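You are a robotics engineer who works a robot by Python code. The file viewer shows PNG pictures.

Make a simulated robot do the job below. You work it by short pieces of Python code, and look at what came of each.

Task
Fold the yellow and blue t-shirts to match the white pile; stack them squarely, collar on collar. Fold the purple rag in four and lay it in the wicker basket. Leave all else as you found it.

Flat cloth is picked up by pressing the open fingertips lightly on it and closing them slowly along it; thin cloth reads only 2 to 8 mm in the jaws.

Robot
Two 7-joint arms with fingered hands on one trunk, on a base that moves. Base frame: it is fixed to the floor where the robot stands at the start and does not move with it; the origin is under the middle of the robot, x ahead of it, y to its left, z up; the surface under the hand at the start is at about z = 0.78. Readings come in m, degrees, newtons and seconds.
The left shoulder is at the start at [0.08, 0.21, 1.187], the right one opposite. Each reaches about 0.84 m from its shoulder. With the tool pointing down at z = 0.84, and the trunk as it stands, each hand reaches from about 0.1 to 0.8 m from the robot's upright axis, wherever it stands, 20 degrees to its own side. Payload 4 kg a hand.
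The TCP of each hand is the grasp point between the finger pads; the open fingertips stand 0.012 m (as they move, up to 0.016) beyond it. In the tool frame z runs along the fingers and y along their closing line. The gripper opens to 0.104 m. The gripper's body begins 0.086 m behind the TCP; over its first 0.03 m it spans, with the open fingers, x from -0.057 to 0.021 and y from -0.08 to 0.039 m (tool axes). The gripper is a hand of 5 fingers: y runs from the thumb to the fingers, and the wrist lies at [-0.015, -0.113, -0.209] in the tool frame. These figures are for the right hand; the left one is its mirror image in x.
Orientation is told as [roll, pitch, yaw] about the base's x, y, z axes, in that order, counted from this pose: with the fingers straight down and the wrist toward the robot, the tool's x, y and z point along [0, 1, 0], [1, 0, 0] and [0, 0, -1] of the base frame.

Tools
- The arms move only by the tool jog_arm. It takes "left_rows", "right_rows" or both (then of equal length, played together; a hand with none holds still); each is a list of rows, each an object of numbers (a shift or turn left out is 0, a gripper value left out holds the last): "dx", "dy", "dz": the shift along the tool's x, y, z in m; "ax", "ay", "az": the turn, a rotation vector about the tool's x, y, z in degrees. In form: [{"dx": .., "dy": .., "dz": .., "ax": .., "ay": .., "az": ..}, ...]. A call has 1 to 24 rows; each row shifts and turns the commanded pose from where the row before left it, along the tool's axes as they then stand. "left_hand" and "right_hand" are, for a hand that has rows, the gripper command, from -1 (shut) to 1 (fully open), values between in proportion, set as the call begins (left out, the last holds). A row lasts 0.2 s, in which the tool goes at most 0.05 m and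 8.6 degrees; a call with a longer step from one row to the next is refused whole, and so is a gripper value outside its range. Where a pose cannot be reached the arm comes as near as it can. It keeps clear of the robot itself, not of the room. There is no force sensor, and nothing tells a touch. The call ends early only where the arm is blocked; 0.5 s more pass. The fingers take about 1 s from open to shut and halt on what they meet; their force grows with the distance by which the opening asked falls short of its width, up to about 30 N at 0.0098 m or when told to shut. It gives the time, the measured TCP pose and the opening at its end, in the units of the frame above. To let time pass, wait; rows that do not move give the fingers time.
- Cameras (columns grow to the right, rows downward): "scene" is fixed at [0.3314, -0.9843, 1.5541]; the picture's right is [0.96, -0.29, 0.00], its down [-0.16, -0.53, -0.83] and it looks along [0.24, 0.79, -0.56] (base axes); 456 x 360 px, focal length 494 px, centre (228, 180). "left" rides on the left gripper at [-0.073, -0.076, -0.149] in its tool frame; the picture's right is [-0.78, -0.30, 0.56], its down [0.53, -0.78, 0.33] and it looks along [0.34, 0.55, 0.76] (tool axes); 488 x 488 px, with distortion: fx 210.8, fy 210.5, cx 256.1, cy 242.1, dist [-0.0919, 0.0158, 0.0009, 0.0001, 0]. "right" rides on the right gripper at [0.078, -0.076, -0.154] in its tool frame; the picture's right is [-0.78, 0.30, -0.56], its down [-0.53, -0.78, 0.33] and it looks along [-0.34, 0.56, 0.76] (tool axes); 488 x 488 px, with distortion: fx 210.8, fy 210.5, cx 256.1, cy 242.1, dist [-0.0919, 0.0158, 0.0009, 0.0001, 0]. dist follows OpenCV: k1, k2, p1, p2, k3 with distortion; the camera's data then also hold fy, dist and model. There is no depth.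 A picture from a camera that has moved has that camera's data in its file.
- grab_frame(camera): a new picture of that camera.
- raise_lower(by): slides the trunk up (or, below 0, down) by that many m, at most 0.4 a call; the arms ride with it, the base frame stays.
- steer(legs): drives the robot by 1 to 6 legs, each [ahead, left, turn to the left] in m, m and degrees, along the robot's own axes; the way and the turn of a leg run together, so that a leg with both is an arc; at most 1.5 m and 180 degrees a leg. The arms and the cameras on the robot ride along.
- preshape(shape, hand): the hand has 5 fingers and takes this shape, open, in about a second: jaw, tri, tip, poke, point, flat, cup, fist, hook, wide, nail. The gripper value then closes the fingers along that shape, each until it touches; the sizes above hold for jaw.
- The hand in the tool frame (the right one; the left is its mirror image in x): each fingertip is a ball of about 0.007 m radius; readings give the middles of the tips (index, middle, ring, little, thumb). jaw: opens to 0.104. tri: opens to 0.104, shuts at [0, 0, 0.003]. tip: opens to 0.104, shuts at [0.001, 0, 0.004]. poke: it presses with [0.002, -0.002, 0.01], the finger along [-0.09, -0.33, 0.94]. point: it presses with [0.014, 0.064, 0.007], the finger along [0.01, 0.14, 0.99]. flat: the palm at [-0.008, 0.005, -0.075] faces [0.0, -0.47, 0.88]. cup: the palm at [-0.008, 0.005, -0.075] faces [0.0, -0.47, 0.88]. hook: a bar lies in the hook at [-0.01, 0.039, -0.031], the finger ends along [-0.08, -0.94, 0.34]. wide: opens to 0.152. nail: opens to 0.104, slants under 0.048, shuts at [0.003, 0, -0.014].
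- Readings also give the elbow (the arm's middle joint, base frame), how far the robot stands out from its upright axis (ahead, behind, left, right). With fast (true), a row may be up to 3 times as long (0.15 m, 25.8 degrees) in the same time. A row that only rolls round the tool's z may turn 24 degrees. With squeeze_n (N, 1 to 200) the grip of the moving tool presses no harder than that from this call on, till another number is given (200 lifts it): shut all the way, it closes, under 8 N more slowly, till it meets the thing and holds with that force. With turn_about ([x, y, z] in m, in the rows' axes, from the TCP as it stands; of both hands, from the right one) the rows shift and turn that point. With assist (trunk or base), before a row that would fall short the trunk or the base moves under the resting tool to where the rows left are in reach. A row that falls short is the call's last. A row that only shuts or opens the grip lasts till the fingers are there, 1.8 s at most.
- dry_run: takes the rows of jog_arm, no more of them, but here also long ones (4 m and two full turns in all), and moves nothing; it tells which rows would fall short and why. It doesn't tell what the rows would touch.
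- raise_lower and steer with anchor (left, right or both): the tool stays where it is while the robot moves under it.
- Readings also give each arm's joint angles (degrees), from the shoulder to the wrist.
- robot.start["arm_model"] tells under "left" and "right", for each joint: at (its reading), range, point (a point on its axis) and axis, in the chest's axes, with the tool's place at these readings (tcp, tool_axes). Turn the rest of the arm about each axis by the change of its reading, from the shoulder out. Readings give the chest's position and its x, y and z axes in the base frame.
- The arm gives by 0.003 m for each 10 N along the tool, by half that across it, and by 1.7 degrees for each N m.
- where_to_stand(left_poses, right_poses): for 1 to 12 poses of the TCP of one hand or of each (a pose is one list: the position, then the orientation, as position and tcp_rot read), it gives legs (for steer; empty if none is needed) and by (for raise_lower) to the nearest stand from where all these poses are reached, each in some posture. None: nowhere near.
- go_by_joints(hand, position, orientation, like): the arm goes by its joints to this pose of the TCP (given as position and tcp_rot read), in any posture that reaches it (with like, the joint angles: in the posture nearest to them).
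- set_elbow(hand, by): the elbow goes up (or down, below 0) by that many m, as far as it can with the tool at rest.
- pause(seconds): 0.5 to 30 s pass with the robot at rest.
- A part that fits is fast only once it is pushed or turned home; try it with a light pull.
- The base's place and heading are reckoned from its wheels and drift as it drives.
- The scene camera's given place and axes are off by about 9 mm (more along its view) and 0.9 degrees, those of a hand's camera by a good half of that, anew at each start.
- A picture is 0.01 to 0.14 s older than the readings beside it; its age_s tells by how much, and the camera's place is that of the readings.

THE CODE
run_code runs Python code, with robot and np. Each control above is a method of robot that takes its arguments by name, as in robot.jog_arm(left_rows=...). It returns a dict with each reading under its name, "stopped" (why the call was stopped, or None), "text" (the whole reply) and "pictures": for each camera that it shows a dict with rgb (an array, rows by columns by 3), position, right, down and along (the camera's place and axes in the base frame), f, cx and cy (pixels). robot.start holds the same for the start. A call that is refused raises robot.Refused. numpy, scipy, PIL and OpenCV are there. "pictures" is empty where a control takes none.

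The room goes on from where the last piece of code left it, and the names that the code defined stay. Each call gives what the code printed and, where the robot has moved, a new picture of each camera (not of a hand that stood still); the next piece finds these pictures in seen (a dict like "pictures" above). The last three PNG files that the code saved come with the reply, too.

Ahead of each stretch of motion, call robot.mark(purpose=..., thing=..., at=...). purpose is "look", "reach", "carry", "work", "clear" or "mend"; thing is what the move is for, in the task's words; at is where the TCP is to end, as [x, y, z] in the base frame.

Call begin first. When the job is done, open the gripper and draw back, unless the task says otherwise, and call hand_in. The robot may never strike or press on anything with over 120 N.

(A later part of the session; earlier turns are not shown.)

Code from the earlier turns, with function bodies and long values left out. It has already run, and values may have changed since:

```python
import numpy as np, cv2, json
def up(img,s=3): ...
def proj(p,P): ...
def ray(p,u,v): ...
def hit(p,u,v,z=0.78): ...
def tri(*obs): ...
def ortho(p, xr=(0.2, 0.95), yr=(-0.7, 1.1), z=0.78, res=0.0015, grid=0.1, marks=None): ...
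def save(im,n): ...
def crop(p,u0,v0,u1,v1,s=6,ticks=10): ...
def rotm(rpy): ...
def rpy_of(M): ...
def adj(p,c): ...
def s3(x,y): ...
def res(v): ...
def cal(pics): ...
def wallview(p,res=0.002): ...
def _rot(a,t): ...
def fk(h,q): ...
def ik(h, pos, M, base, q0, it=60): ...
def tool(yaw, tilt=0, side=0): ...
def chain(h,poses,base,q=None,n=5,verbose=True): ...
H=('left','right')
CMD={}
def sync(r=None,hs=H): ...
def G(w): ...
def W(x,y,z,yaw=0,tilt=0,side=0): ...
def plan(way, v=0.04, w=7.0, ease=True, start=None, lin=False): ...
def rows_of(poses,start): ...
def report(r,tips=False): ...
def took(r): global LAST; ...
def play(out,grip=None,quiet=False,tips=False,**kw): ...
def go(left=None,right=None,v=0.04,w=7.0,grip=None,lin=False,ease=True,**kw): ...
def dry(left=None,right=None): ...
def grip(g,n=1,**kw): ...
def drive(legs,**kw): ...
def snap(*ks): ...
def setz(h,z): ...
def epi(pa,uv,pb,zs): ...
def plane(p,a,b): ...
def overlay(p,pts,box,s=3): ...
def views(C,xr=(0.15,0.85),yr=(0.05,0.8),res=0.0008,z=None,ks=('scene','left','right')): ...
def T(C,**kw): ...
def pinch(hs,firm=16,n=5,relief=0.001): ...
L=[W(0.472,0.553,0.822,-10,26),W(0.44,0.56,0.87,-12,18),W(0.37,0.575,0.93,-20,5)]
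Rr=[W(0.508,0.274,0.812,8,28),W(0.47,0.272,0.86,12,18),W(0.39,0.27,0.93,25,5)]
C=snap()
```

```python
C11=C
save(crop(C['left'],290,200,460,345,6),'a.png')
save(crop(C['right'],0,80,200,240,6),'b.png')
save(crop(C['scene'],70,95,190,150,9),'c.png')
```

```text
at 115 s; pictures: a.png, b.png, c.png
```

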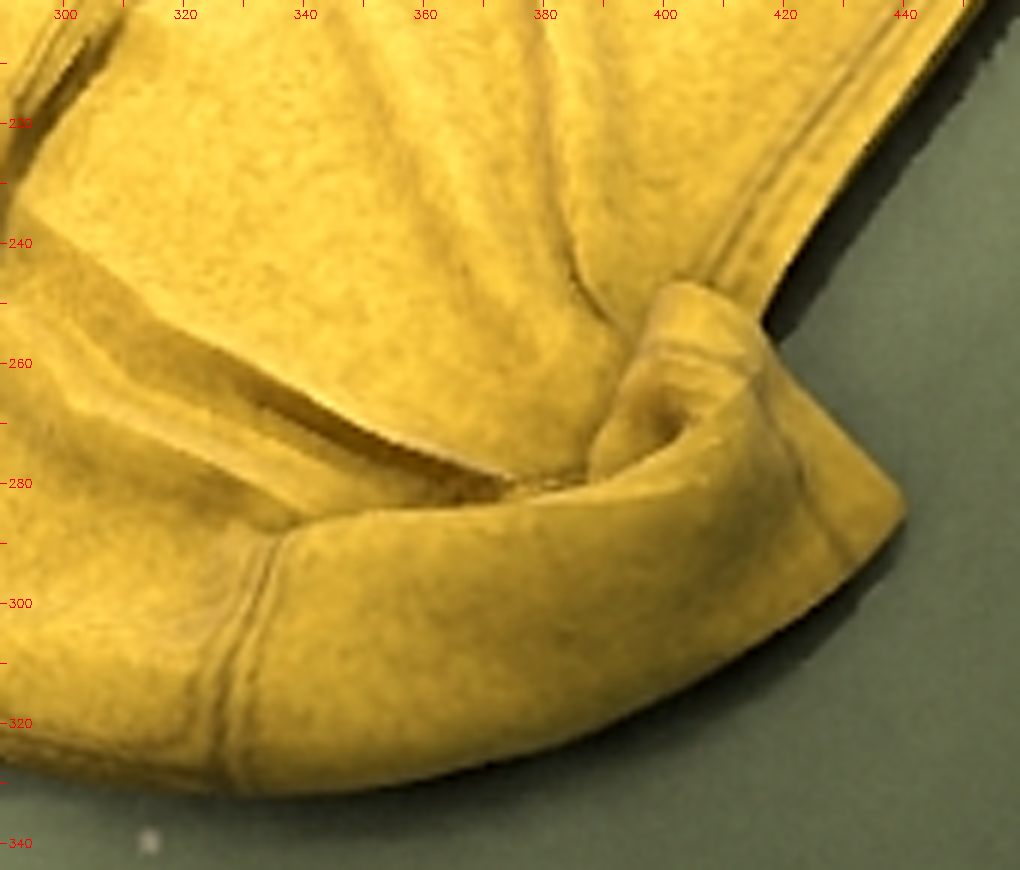

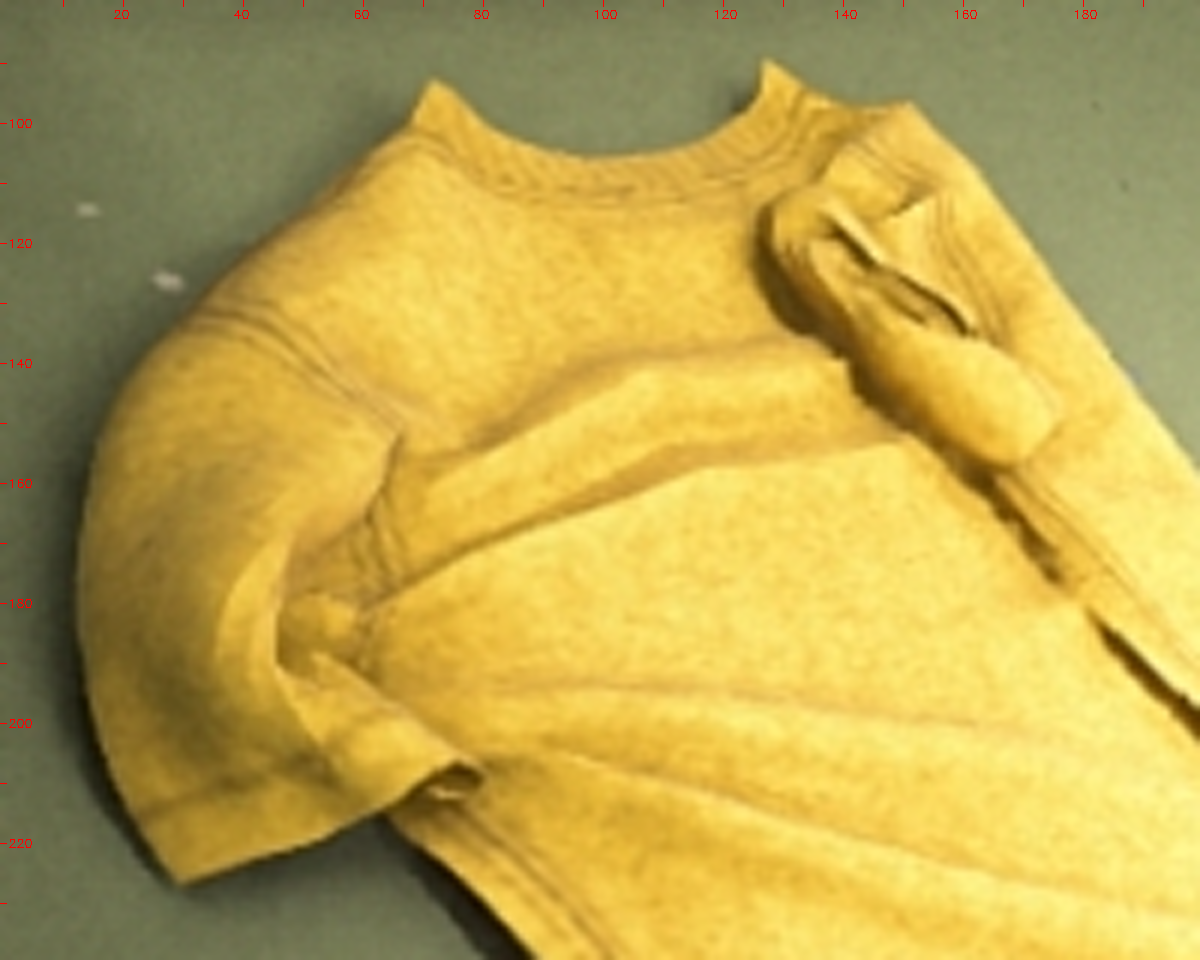

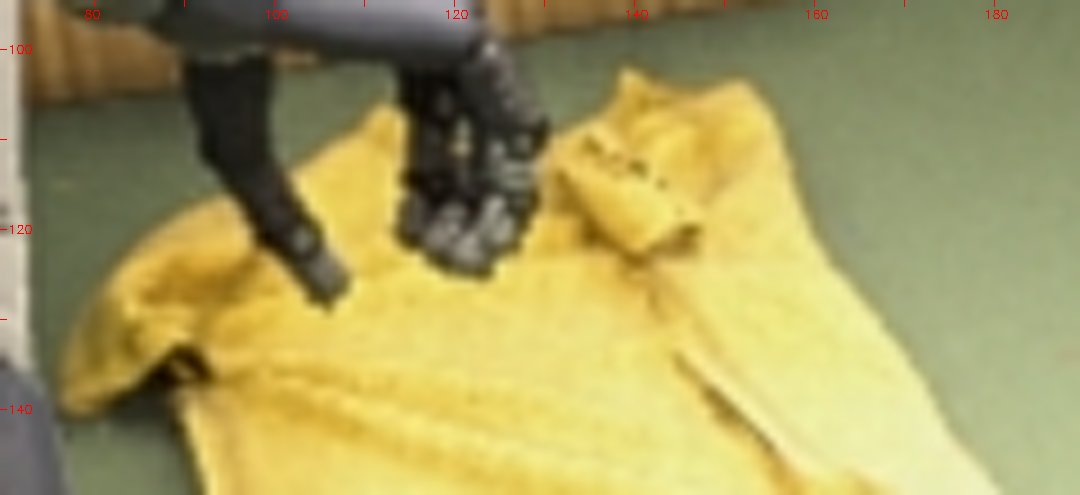

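```python
print('cuff corner',T(C,l=(440.5,284),r=(30,227),s=(76.5,140)))
print('lump low',T(C,r=(167,157),s=(141.5,122.5)))
print('lump low2',T(C,r=(176,148),s=(147,119)))
print('lump top',T(C,r=(135,111),s=(135,108.5)))
print('slit',T(C,r=(150,129),s=(139,112.5)))
print('far shoulder',T(C,r=(151,96),s=(152,103.5)))
print('far tip',T(C,r=(127,89),s=(139,102)))
print('near tip',T(C,r=(72,92.5),s=(112,106)))
print('hem near',T(C,r=(184,350),s=(98.5,174.5)))
save(crop(C['left'],225,190,330,300,8),'a.png')
```

```text
cuff corner (array([0.2835, 0.4597, 0.7848]), [0.0006, 0.0031, 0.0025])
lump low (array([0.4931, 0.4938, 0.8023]), [0.001, 0.001])
lump low2 (array([0.5135, 0.5013, 0.81  ]), [0.0021, 0.0021])
lump top (array([0.4857, 0.5848, 0.8131]), [0.0024, 0.0024])
slit (array([0.4929, 0.548 , 0.8119]), [0.0002, 0.0002])
far shoulder (array([0.5514, 0.6358, 0.8004]), [0.0018, 0.0018])
far tip (array([0.5071, 0.6453, 0.8068]), [0.0015, 0.0015])
near tip (array([0.4124, 0.631 , 0.8097]), [0.0021, 0.0021])
hem near (array([0.3354, 0.2358, 0.788 ]), [0.0036, 0.0036])
at 115 s; pictures: a.png
```

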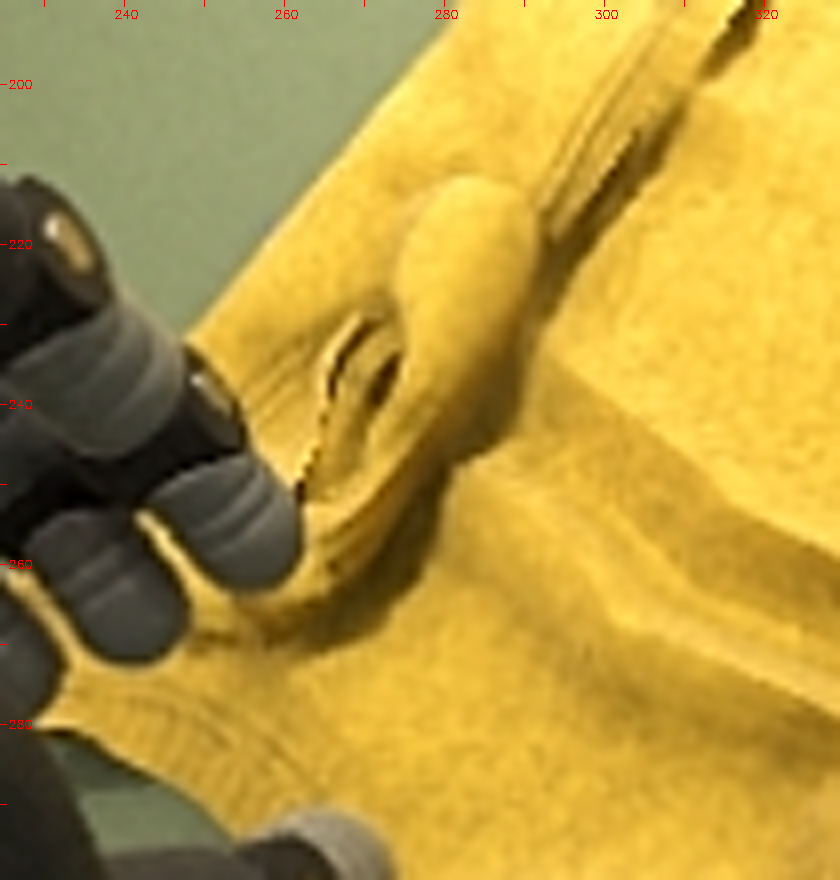

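```python
robot.mark(purpose='mend',thing='yellow t-shirt far sleeve',at=[0.505,0.55,0.812])
L=[W(0.47,0.558,0.885,-14,2),W(0.503,0.552,0.852,-10,0)]
Rr=[W(0.355,0.268,0.885,18,2),W(0.345,0.268,0.85,12,0)]
r=go(L,Rr,v=0.035,grip={'left':0.022,'right':0.028})
C=snap()
save(crop(C['left'],200,220,380,400,6),'a.png')
save(crop(C['right'],0,0,300,380,3),'b.png')
```

```text
t=116.8 stop=None base=[-0.0162, 0.2187, 0.1] chest z=1.1873
 l pos=[0.5015, 0.5519, 0.8523] rot=[0.0, 0.1, -10.1] open=0.0226 err_mm=[-1.5 -0.1  0.3] 0.1deg elb=[0.126, 0.5581, 0.923] q=[58, 31, -44, 93, 34, -79, -16]
 r pos=[0.344, 0.2677, 0.8507] rot=[0.1, 0.0, 12.0] open=0.0255 err_mm=[-1.  -0.3  0.7] 0.1deg elb=[0.216, -0.045, 0.935] q=[12, 33, -83, 111, 1, -97, 63]
at 117 s; pictures: scene, right, left, a.png, b.png
```

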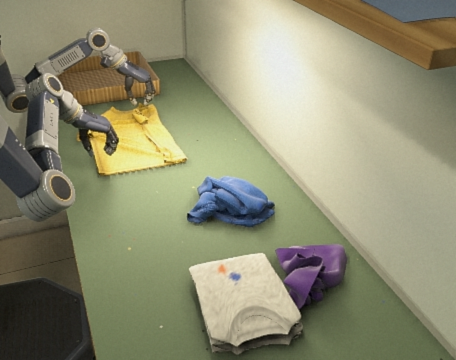

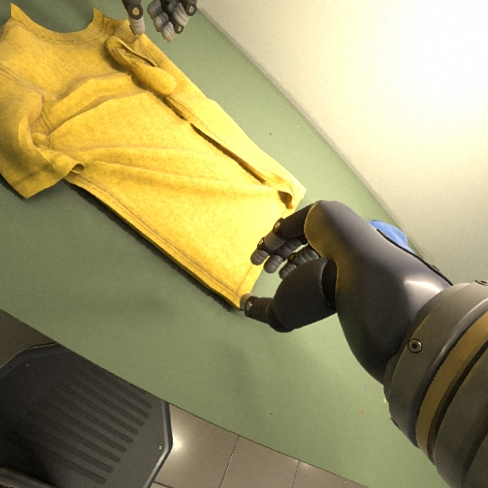

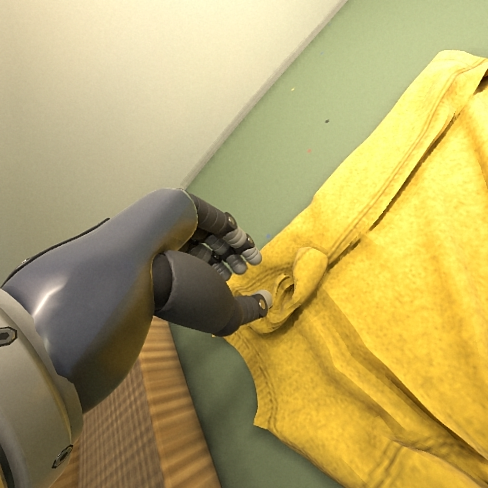

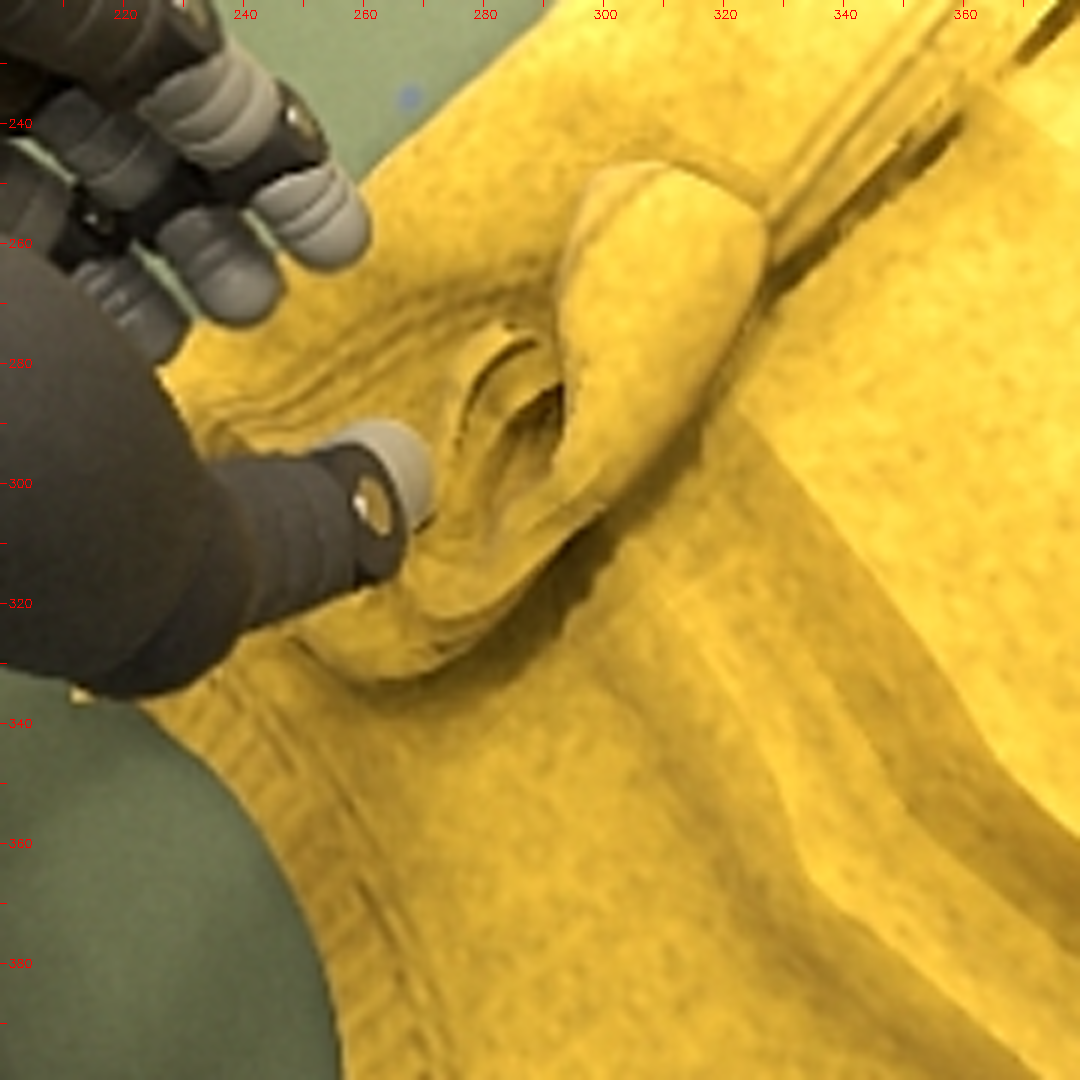

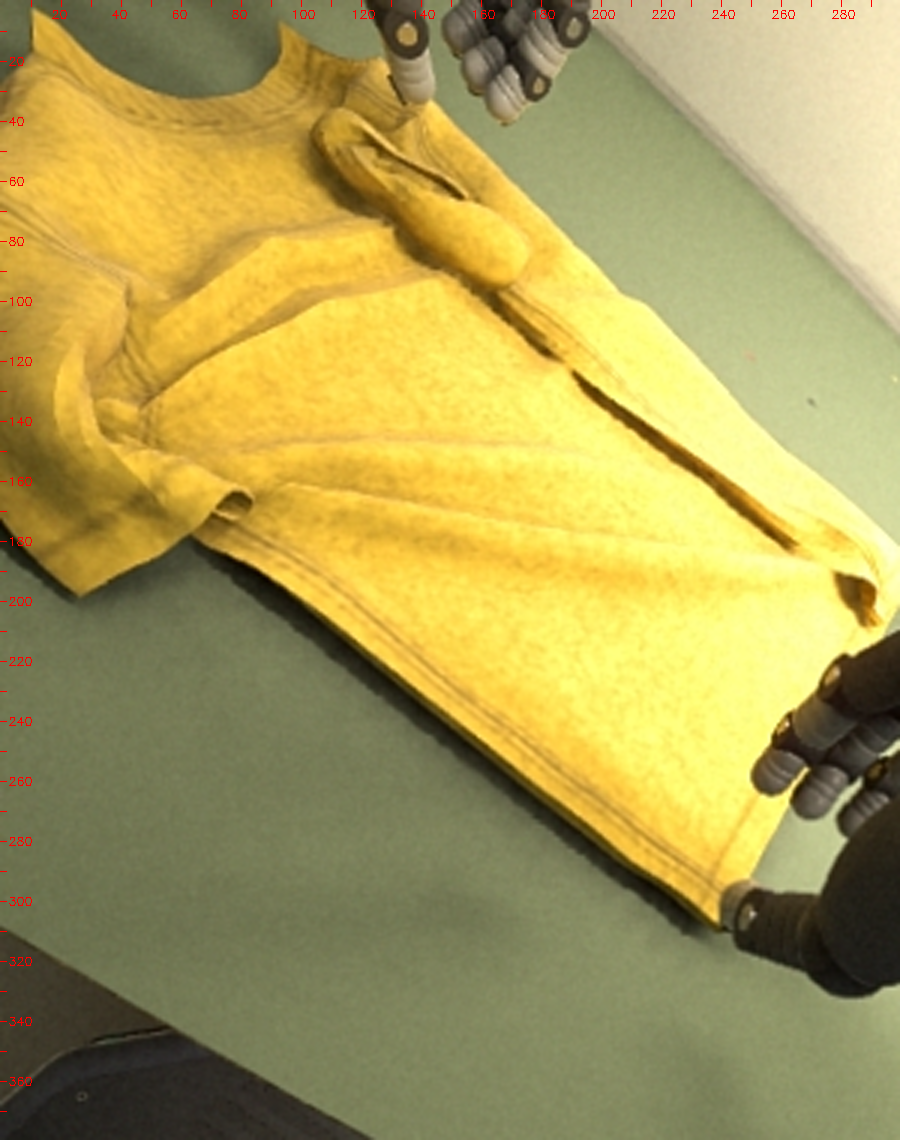

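```python
print(tri((C['left'],283,274),(C['right'],156,65)),tri((C['left'],290,300),(C['right'],131,60)))
go([W(0.500,0.549,0.809,-10,0)],None,v=0.018,quiet=True)
Cb=snap('left')
play({'left':[CMD['left']]*6},{'left':0},squeeze_n=7.5,tips=True)
Cc=snap('left')
r=go([W(0.495,0.55,0.825,-10,2),W(0.478,0.552,0.84,-10,6)],None,v=0.014,grip={'left':0},squeeze_n=11,tips=True)
C=snap()
save(np.hstack([crop(c['left'],200,220,350,370,3) for c in (Cb,Cc,C)]),'a.png')
save(crop(C['right'],0,0,240,150,5),'b.png')
```

```text
(array([0.50914602, 0.53759205, 0.80858209]), [0.0015, 0.0015]) (array([0.48053479, 0.54785032, 0.81023629]), [0.0019, 0.0019])
t=119.7 stop=None base=[-0.0162, 0.2187, 0.1] chest z=1.1873
 l pos=[0.4984, 0.5483, 0.8096] rot=[0.0, 0.0, -10.1] open=0.0 err_mm=[-1.6 -0.7  0.6] 0.1deg elb=[0.111, 0.538, 0.911] q=[59, 26, -45, 90, 32, -73, -20]
   tips=[[-0.0059, 0.0044, 0.0056], [0.0112, 0.0042, 0.0049], [0.0268, -0.0002, -0.0002], [0.0427, 0.002, -0.0117], [0.0011, -0.008, 0.0043]] z=[0.804  0.8047 0.8098 0.8213 0.8053]
 r pos=[0.3437, 0.2679, 0.8512] rot=[0.1, 0.0, 12.1] open=0.0255 err_mm=[-1.3 -0.1  1.2] 0.1deg elb=[0.216, -0.044, 0.936] q=[12, 33, -83, 111, 1, -97, 63]
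   tips=[[0.0063, 0.0211, 0.0037], [-0.0113, 0.0208, 0.0036], [-0.0281, 0.0208, 0.0009], [-0.0431, 0.024, -0.0119], [-0.0002, -0.0221, 0.0026]] z=[0.8475 0.8476 0.8503 0.863  0.8486]
t=121.1 stop=None base=[-0.0162, 0.2187, 0.1] chest z=1.1873
 l pos=[0.4764, 0.5516, 0.8406] rot=[-0.3, -5.9, -10.0] open=0.0 err_mm=[-1.6 -0.4  0.6] 0.3deg elb=[0.088, 0.516, 0.901] q=[65, 20, -43, 100, 34, -75, -26]
   tips=[[-0.0059, 0.0034, 0.0045], [0.0122, 0.0037, 0.0037], [0.0268, -0.0002, -0.0002], [0.0427, 0.002, -0.0117], [0.0011, -0.008, 0.0043]] z=[0.8365 0.8372 0.8406 0.8522 0.8355]
 r pos=[0.3438, 0.2678, 0.8511] rot=[0.1, 0.0, 12.1] open=0.0255 err_mm=[-1.2 -0.2  1.1] 0.1deg elb=[0.216, -0.044, 0.936] q=[12, 33, -83, 111, 1, -97, 63]
   tips=[[0.0063, 0.0211, 0.0037], [-0.0113, 0.0208, 0.0036], [-0.0281, 0.0208, 0.0009], [-0.0431, 0.024, -0.0119], [-0.0002, -0.0221, 0.0026]] z=[0.8474 0.8475 0.8502 0.8629 0.8485]
at 121 s; pictures: scene, left, a.png, b.png
```

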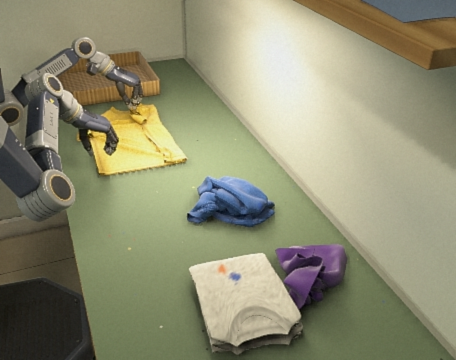

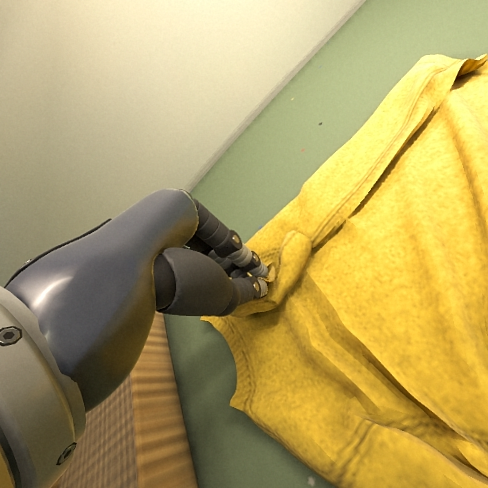

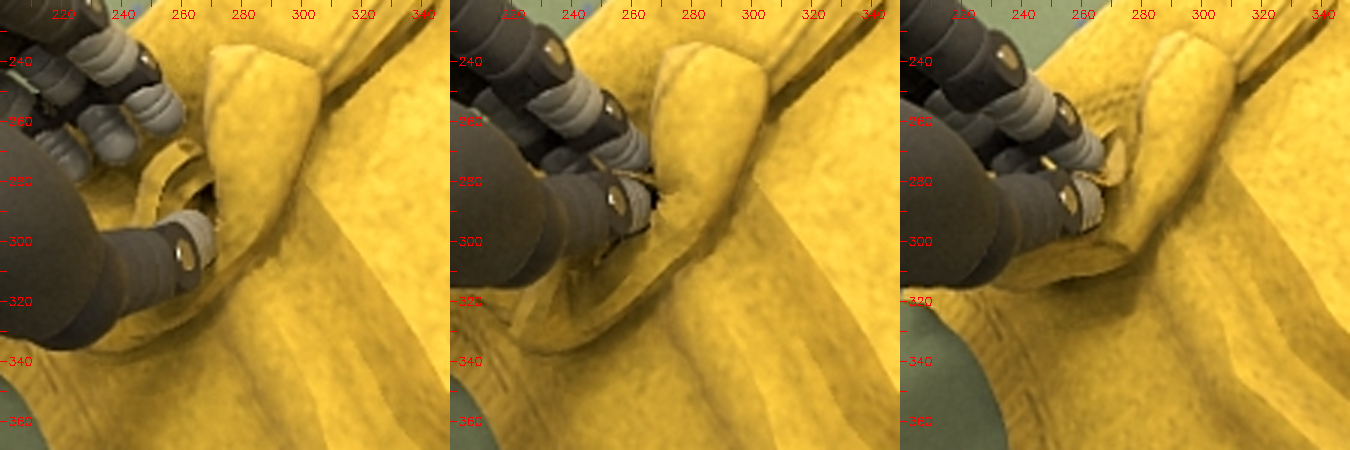

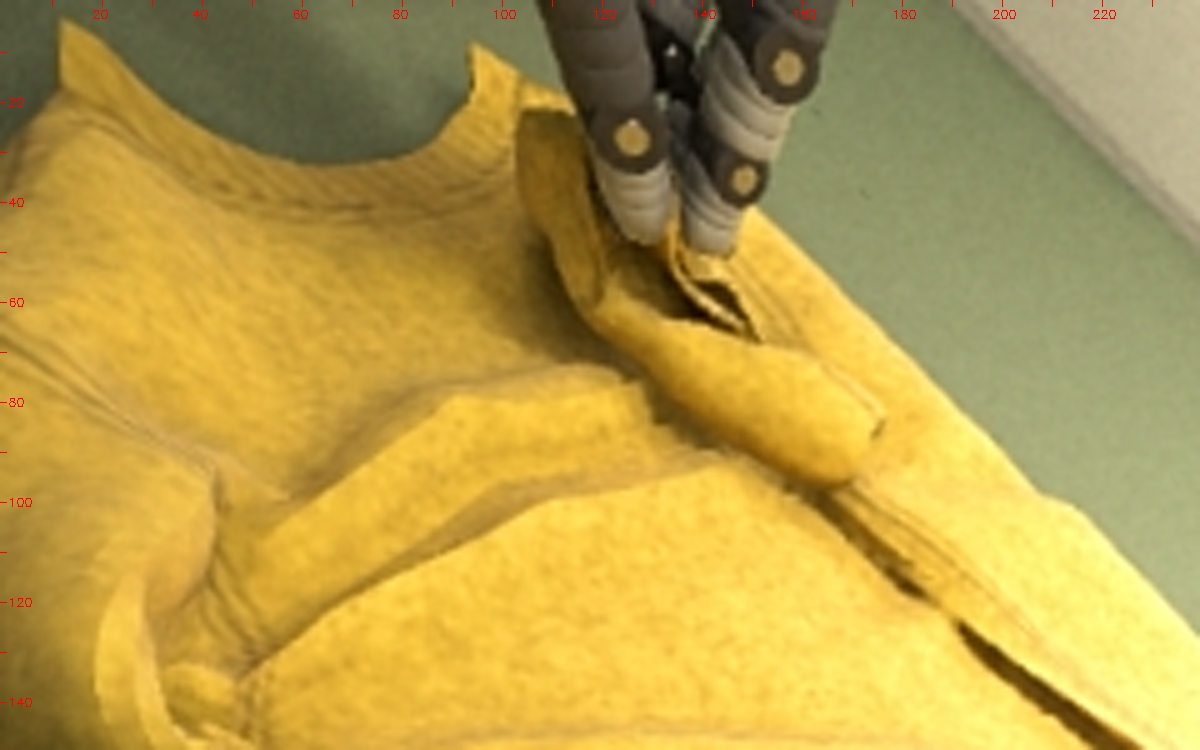

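```python
r=go([W(0.452,0.555,0.843,-10,12),W(0.428,0.557,0.826,-10,18),W(0.418,0.558,0.812,-10,20)],None,v=0.014,tips=True)
C=snap()
save(crop(C['right'],0,0,240,150,5),'b.png')
```

```text
t=123.0 stop=None base=[-0.0162, 0.2187, 0.1] chest z=1.1873
 l pos=[0.4165, 0.5572, 0.8125] rot=[-0.3, -20.0, -9.9] open=0.0 err_mm=[-1.5 -0.8  0.5] 0.3deg elb=[0.044, 0.391, 0.89] q=[80, -5, -34, 106, 46, -70, -60]
   tips=[[-0.0059, 0.0034, 0.0045], [0.0122, 0.0037, 0.0037], [0.0268, -0.0002, -0.0002], [0.0427, 0.002, -0.0117], [0.0011, -0.008, 0.0043]] z=[0.8095 0.8102 0.8125 0.824  0.8057]
 r pos=[0.3438, 0.2676, 0.8512] rot=[0.1, 0.0, 12.1] open=0.0255 err_mm=[-1.2 -0.4  1.2] 0.1deg elb=[0.216, -0.044, 0.936] q=[12, 33, -83, 111, 1, -97, 63]
   tips=[[0.0063, 0.0211, 0.0037], [-0.0113, 0.0208, 0.0036], [-0.0281, 0.0208, 0.0009], [-0.0431, 0.024, -0.0119], [-0.0002, -0.0221, 0.0026]] z=[0.8475 0.8476 0.8503 0.863  0.8486]
at 123 s; pictures: scene, left, b.png
```

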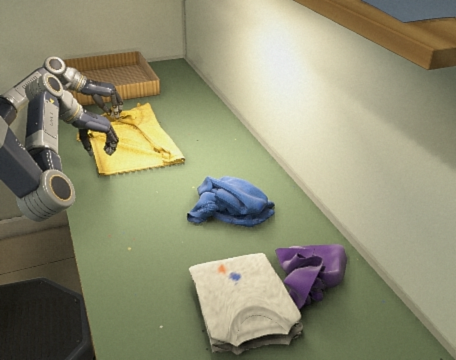

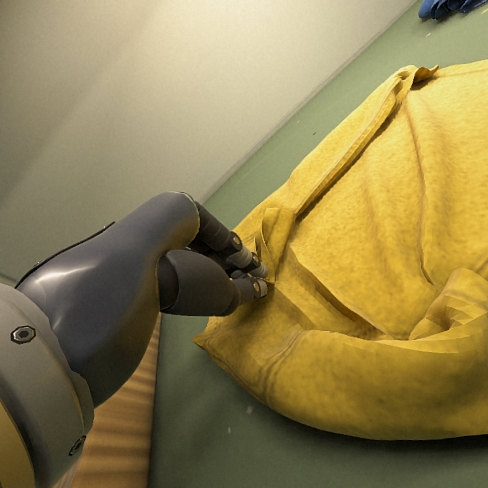

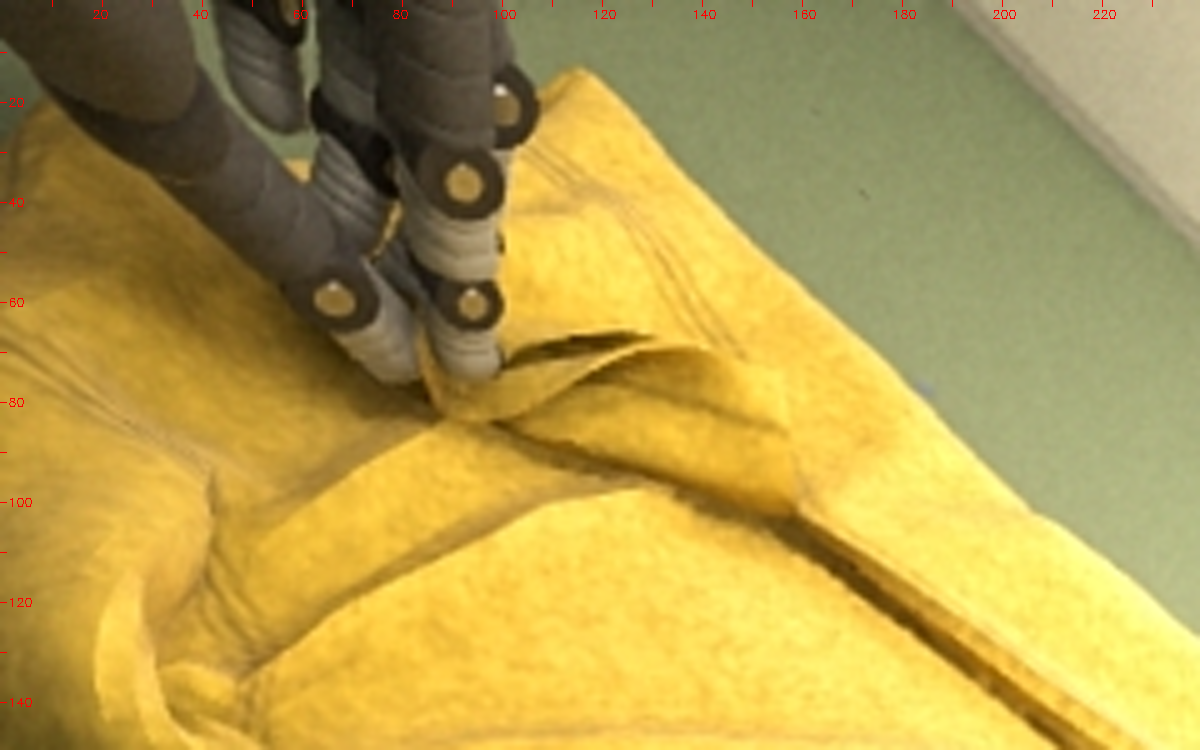

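```python
grip({'left':0.026},quiet=True)
robot.mark(purpose='reach',thing='yellow t-shirt near side',at=[0.289,0.474,0.792])
r=go([W(0.402,0.556,0.822,-10,18),W(0.36,0.53,0.865,-8,10),W(0.295,0.48,0.845,-4,0)],None,v=[0.015,0.03,0.035])
C=snap()
save(crop(C['right'],0,0,300,340,3),'b.png')
save(ortho(C['left'],z=0.787,xr=(0.22,0.42),yr=(0.38,0.62),res=0.0003,grid=0.02),'c.png')
save(ortho(C['right'],z=0.789,xr=(0.28,0.62),yr=(0.2,0.7),res=0.0005,grid=0.02),'a.png')
```

```text
t=126.2 stop=None base=[-0.0162, 0.2187, 0.1] chest z=1.1875
 l pos=[0.2932, 0.4793, 0.8454] rot=[-0.2, -0.1, -4.0] open=0.0255 err_mm=[-1.8 -0.7  0.4] 0.2deg elb=[0.014, 0.285, 0.929] q=[76, -27, -33, 135, 15, -88, -50]
 r pos=[0.3438, 0.2673, 0.8512] rot=[0.1, 0.0, 12.1] open=0.0255 err_mm=[-1.2 -0.7  1.2] 0.1deg elb=[0.216, -0.045, 0.936] q=[12, 33, -83, 111, 1, -97, 63]
at 126 s; pictures: scene, left, b.png, c.png, a.png
```

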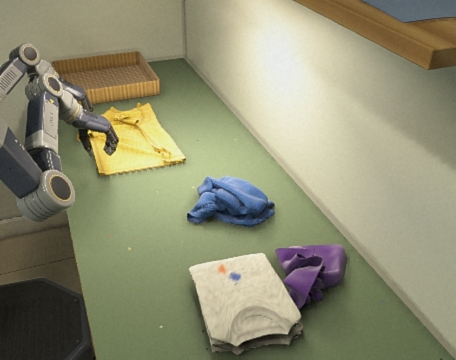

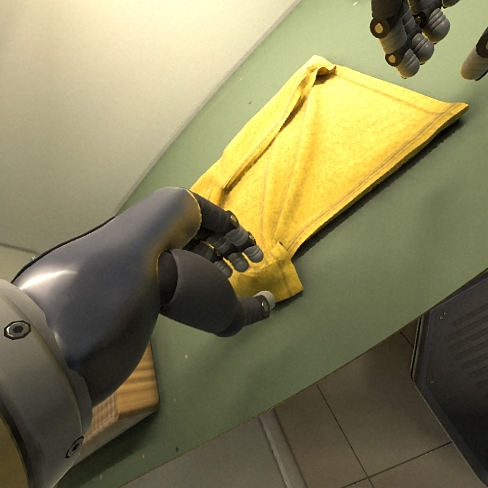

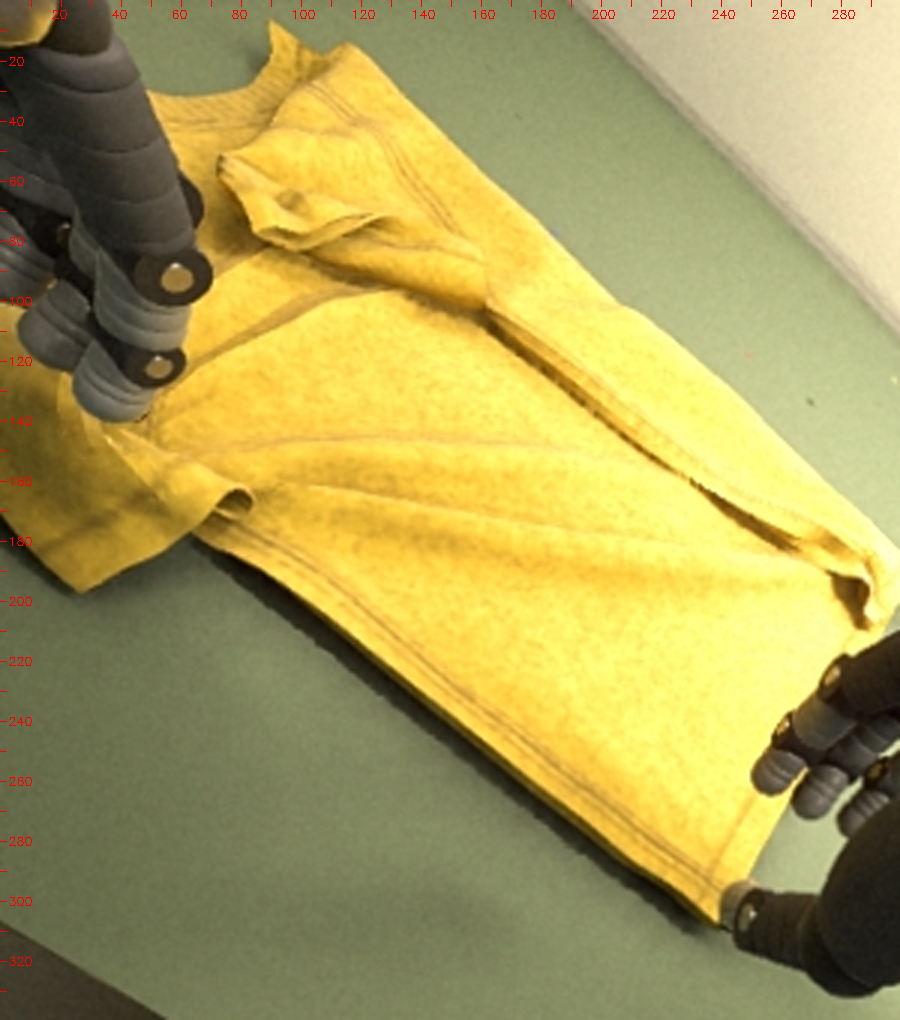

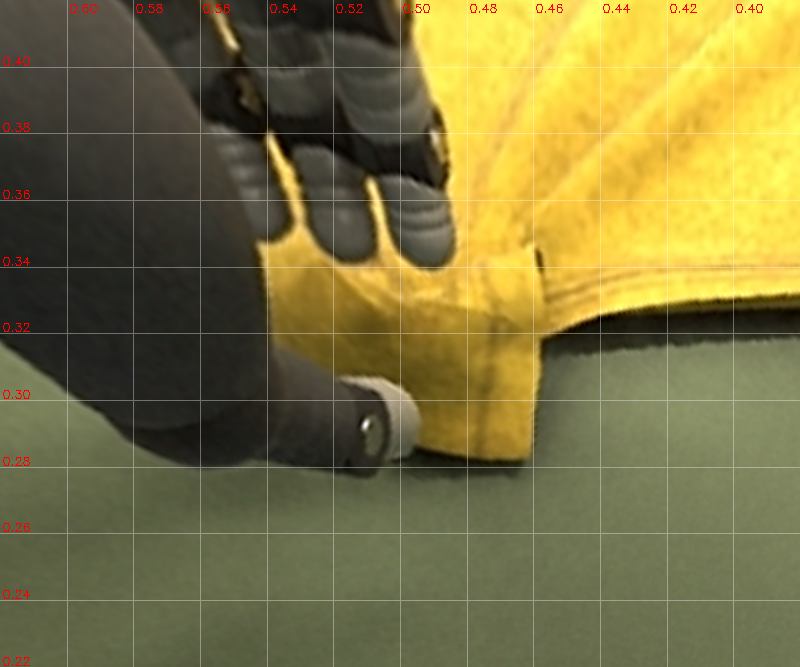

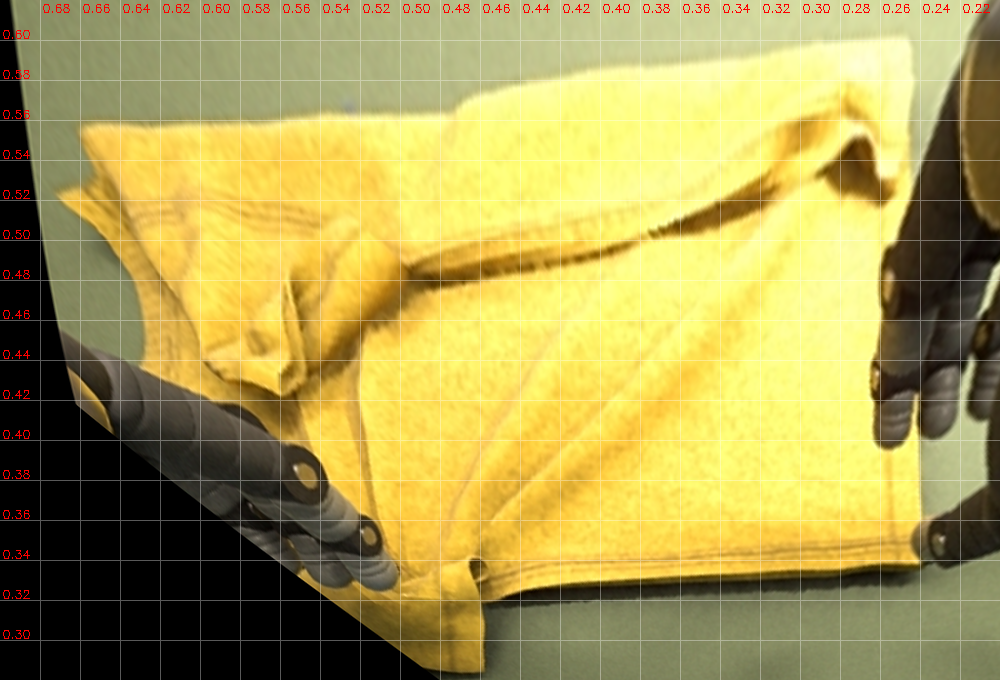

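```python
go([W(0.290,0.479,0.7915,-4,0)],[W(0.346,0.272,0.7915,10,0)],v=0.018,tips=True)
Cb=snap('left','right')
robot.mark(purpose='work',thing='yellow t-shirt near side',at=[0.52,0.575,0.82])
play({h:[CMD[h]]*6 for h in H},{h:0 for h in H},squeeze_n=7.5,tips=True)
C=snap()
save(np.vstack([np.hstack([crop(c[k],170,200,360,370,3) for c in (Cb,C)]) for k in H]),'a.png')
```

```text
t=128.4 stop=None base=[-0.0162, 0.2187, 0.1] chest z=1.1869
 l pos=[0.2894, 0.4783, 0.795] rot=[0.1, -0.6, -4.0] open=0.0266 err_mm=[-0.6 -0.7  3.5] 0.6deg elb=[0.007, 0.257, 0.947] q=[75, -34, -26, 128, 18, -77, -60]
   tips=[[-0.0058, 0.0196, 0.0043], [0.0113, 0.02, 0.0028], [0.0281, 0.0196, 0.0012], [0.0431, 0.0225, -0.0115], [0.0001, -0.021, 0.0029]] z=[0.7909 0.7924 0.7941 0.8068 0.7919]
 r pos=[0.3446, 0.2718, 0.7929] rot=[-0.1, -0.3, 10.2] open=0.0266 err_mm=[-1.4 -0.2  1.4] 0.4deg elb=[0.193, -0.05, 0.923] q=[16, 28, -90, 104, -6, -88, 67]
   tips=[[0.0063, 0.0211, 0.0037], [-0.0126, 0.0211, 0.0045], [-0.0281, 0.0208, 0.0009], [-0.0431, 0.024, -0.0119], [-0.0002, -0.0221, 0.0026]] z=[0.7893 0.7885 0.7922 0.805  0.7902]
t=130.3 stop=None base=[-0.0163, 0.2187, 0.1] chest z=1.1869
 l pos=[0.2894, 0.4778, 0.795] rot=[0.0, -0.6, -4.1] open=0.0 err_mm=[-0.6 -1.2  3.5] 0.6deg elb=[0.007, 0.258, 0.947] q=[75, -34, -26, 128, 18, -77, -60]
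   tips=[[-0.007, 0.0053, 0.0048], [0.0108, 0.0158, 0.0029], [0.028, 0.0022, -0.0002], [0.0428, 0.0037, -0.0126], [0.0013, -0.006, 0.0044]] z=[0.7903 0.7923 0.7952 0.8076 0.7905]
 r pos=[0.3445, 0.2716, 0.7937] rot=[-0.1, -0.2, 10.3] open=0.0 err_mm=[-1.5 -0.4  2.2] 0.4deg elb=[0.193, -0.05, 0.923] q=[16, 29, -90, 104, -6, -88, 67]
   tips=[[0.0066, -0.0013, 0.0028], [-0.0108, 0.0031, 0.0049], [-0.0278, 0.0005, 0.0007], [-0.043, 0.0009, -0.0122], [-0.0003, -0.0055, 0.005]] z=[0.7909 0.7888 0.7931 0.806  0.7887]
at 131 s; pictures: scene, right, left, a.png
```

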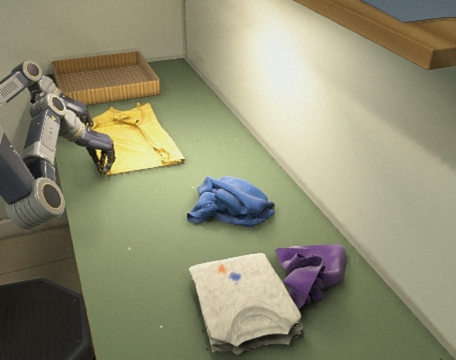

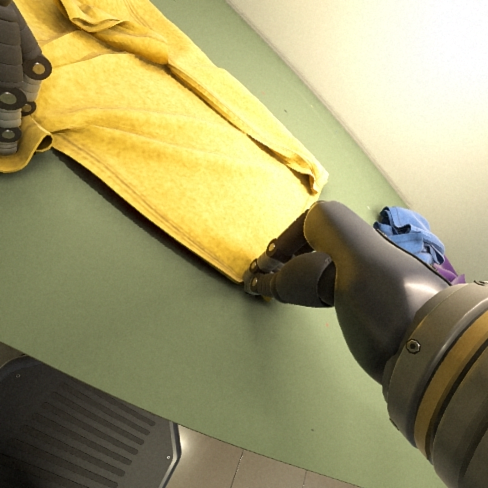

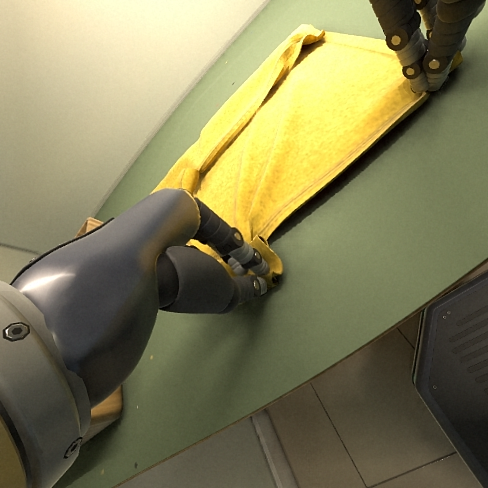

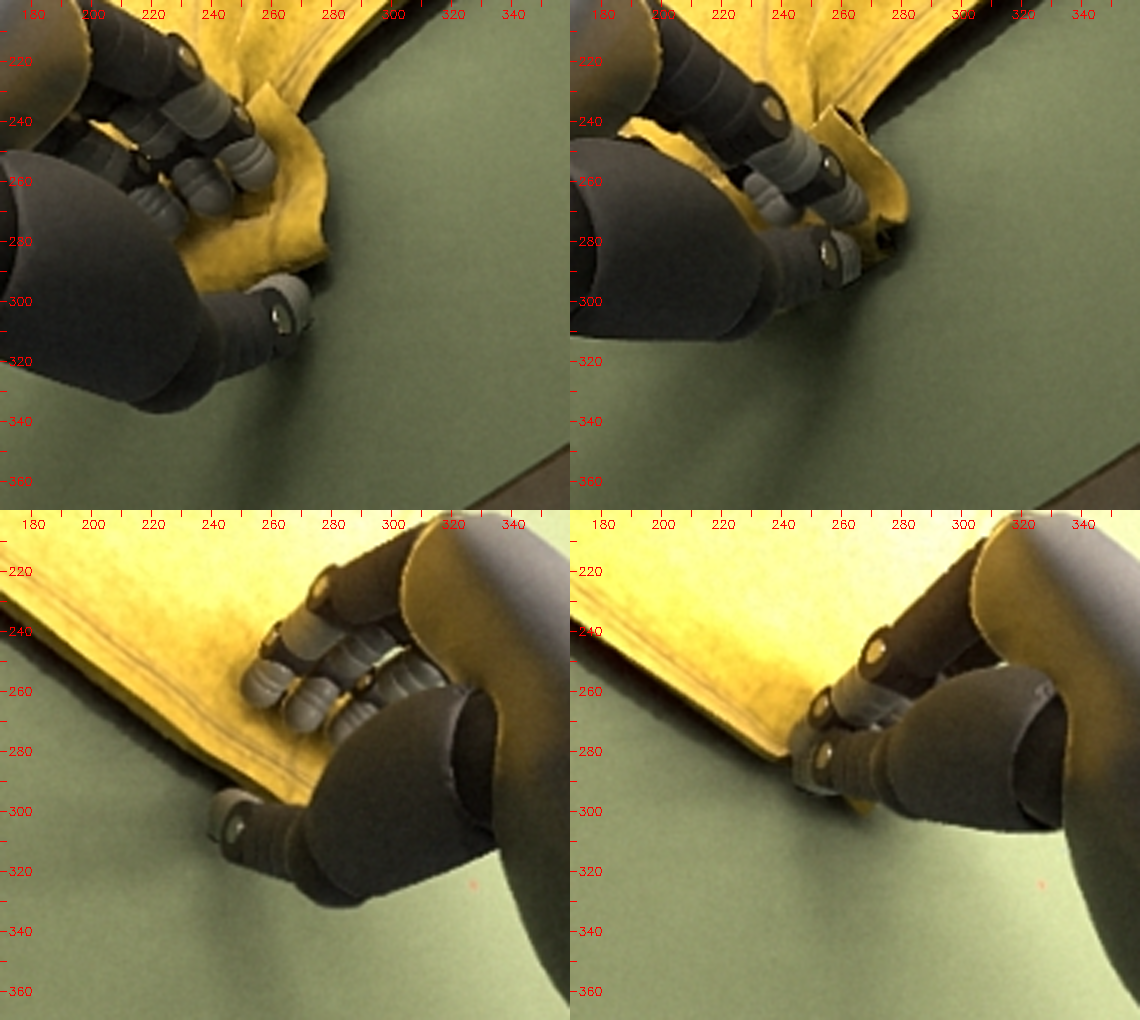

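```python
L=[W(0.282,0.487,0.808,-4,0),W(0.25,0.525,0.822,2,2),W(0.232,0.565,0.826,8,4)]
dry(L)
r=go(L,None,v=0.018,squeeze_n=9,grip={'left':0},tips=True)
C=snap()
save(crop(C['scene'],40,70,210,190,6),'a.png')
save(ortho(C['right'],z=0.789,xr=(0.2,0.62),yr=(0.2,0.7),res=0.0005,grid=0.05),'b.png')
```

```text
every row is in reach
left fingertips at the last pose, as now bent (base frame): [[0.237, 0.559, 0.821], [0.245, 0.578, 0.824], [0.229, 0.593, 0.826], [0.228, 0.608, 0.838], [0.224, 0.566, 0.821]]
t=133.3 stop=None base=[-0.0162, 0.2187, 0.1] chest z=1.1872
 l pos=[0.231, 0.5647, 0.8257] rot=[-0.1, -3.7, 8.0] open=0.0 err_mm=[-1.  -0.3 -0.3] 0.3deg elb=[0.046, 0.285, 0.924] q=[85, -25, -8, 131, 34, -90, -65]
   tips=[[-0.0077, 0.0053, 0.0048], [0.0114, 0.0132, 0.0028], [0.028, 0.0022, -0.0002], [0.0428, 0.0037, -0.0126], [0.0039, -0.002, 0.0015]] z=[0.8213 0.8237 0.826  0.8384 0.8241]
 r pos=[0.3446, 0.272, 0.7937] rot=[-0.2, -0.2, 10.3] open=0.0 err_mm=[-1.4  0.   2.2] 0.4deg elb=[0.193, -0.05, 0.924] q=[16, 28, -90, 104, -6, -88, 67]
   tips=[[0.0067, 0.0, 0.0035], [-0.0108, 0.0031, 0.0049], [-0.0278, 0.0005, 0.0007], [-0.043, 0.0009, -0.0122], [-0.0015, -0.0058, 0.0039]] z=[0.7902 0.7888 0.7931 0.8061 0.7898]
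at 133 s; pictures: scene, left, a.png, b.png
```

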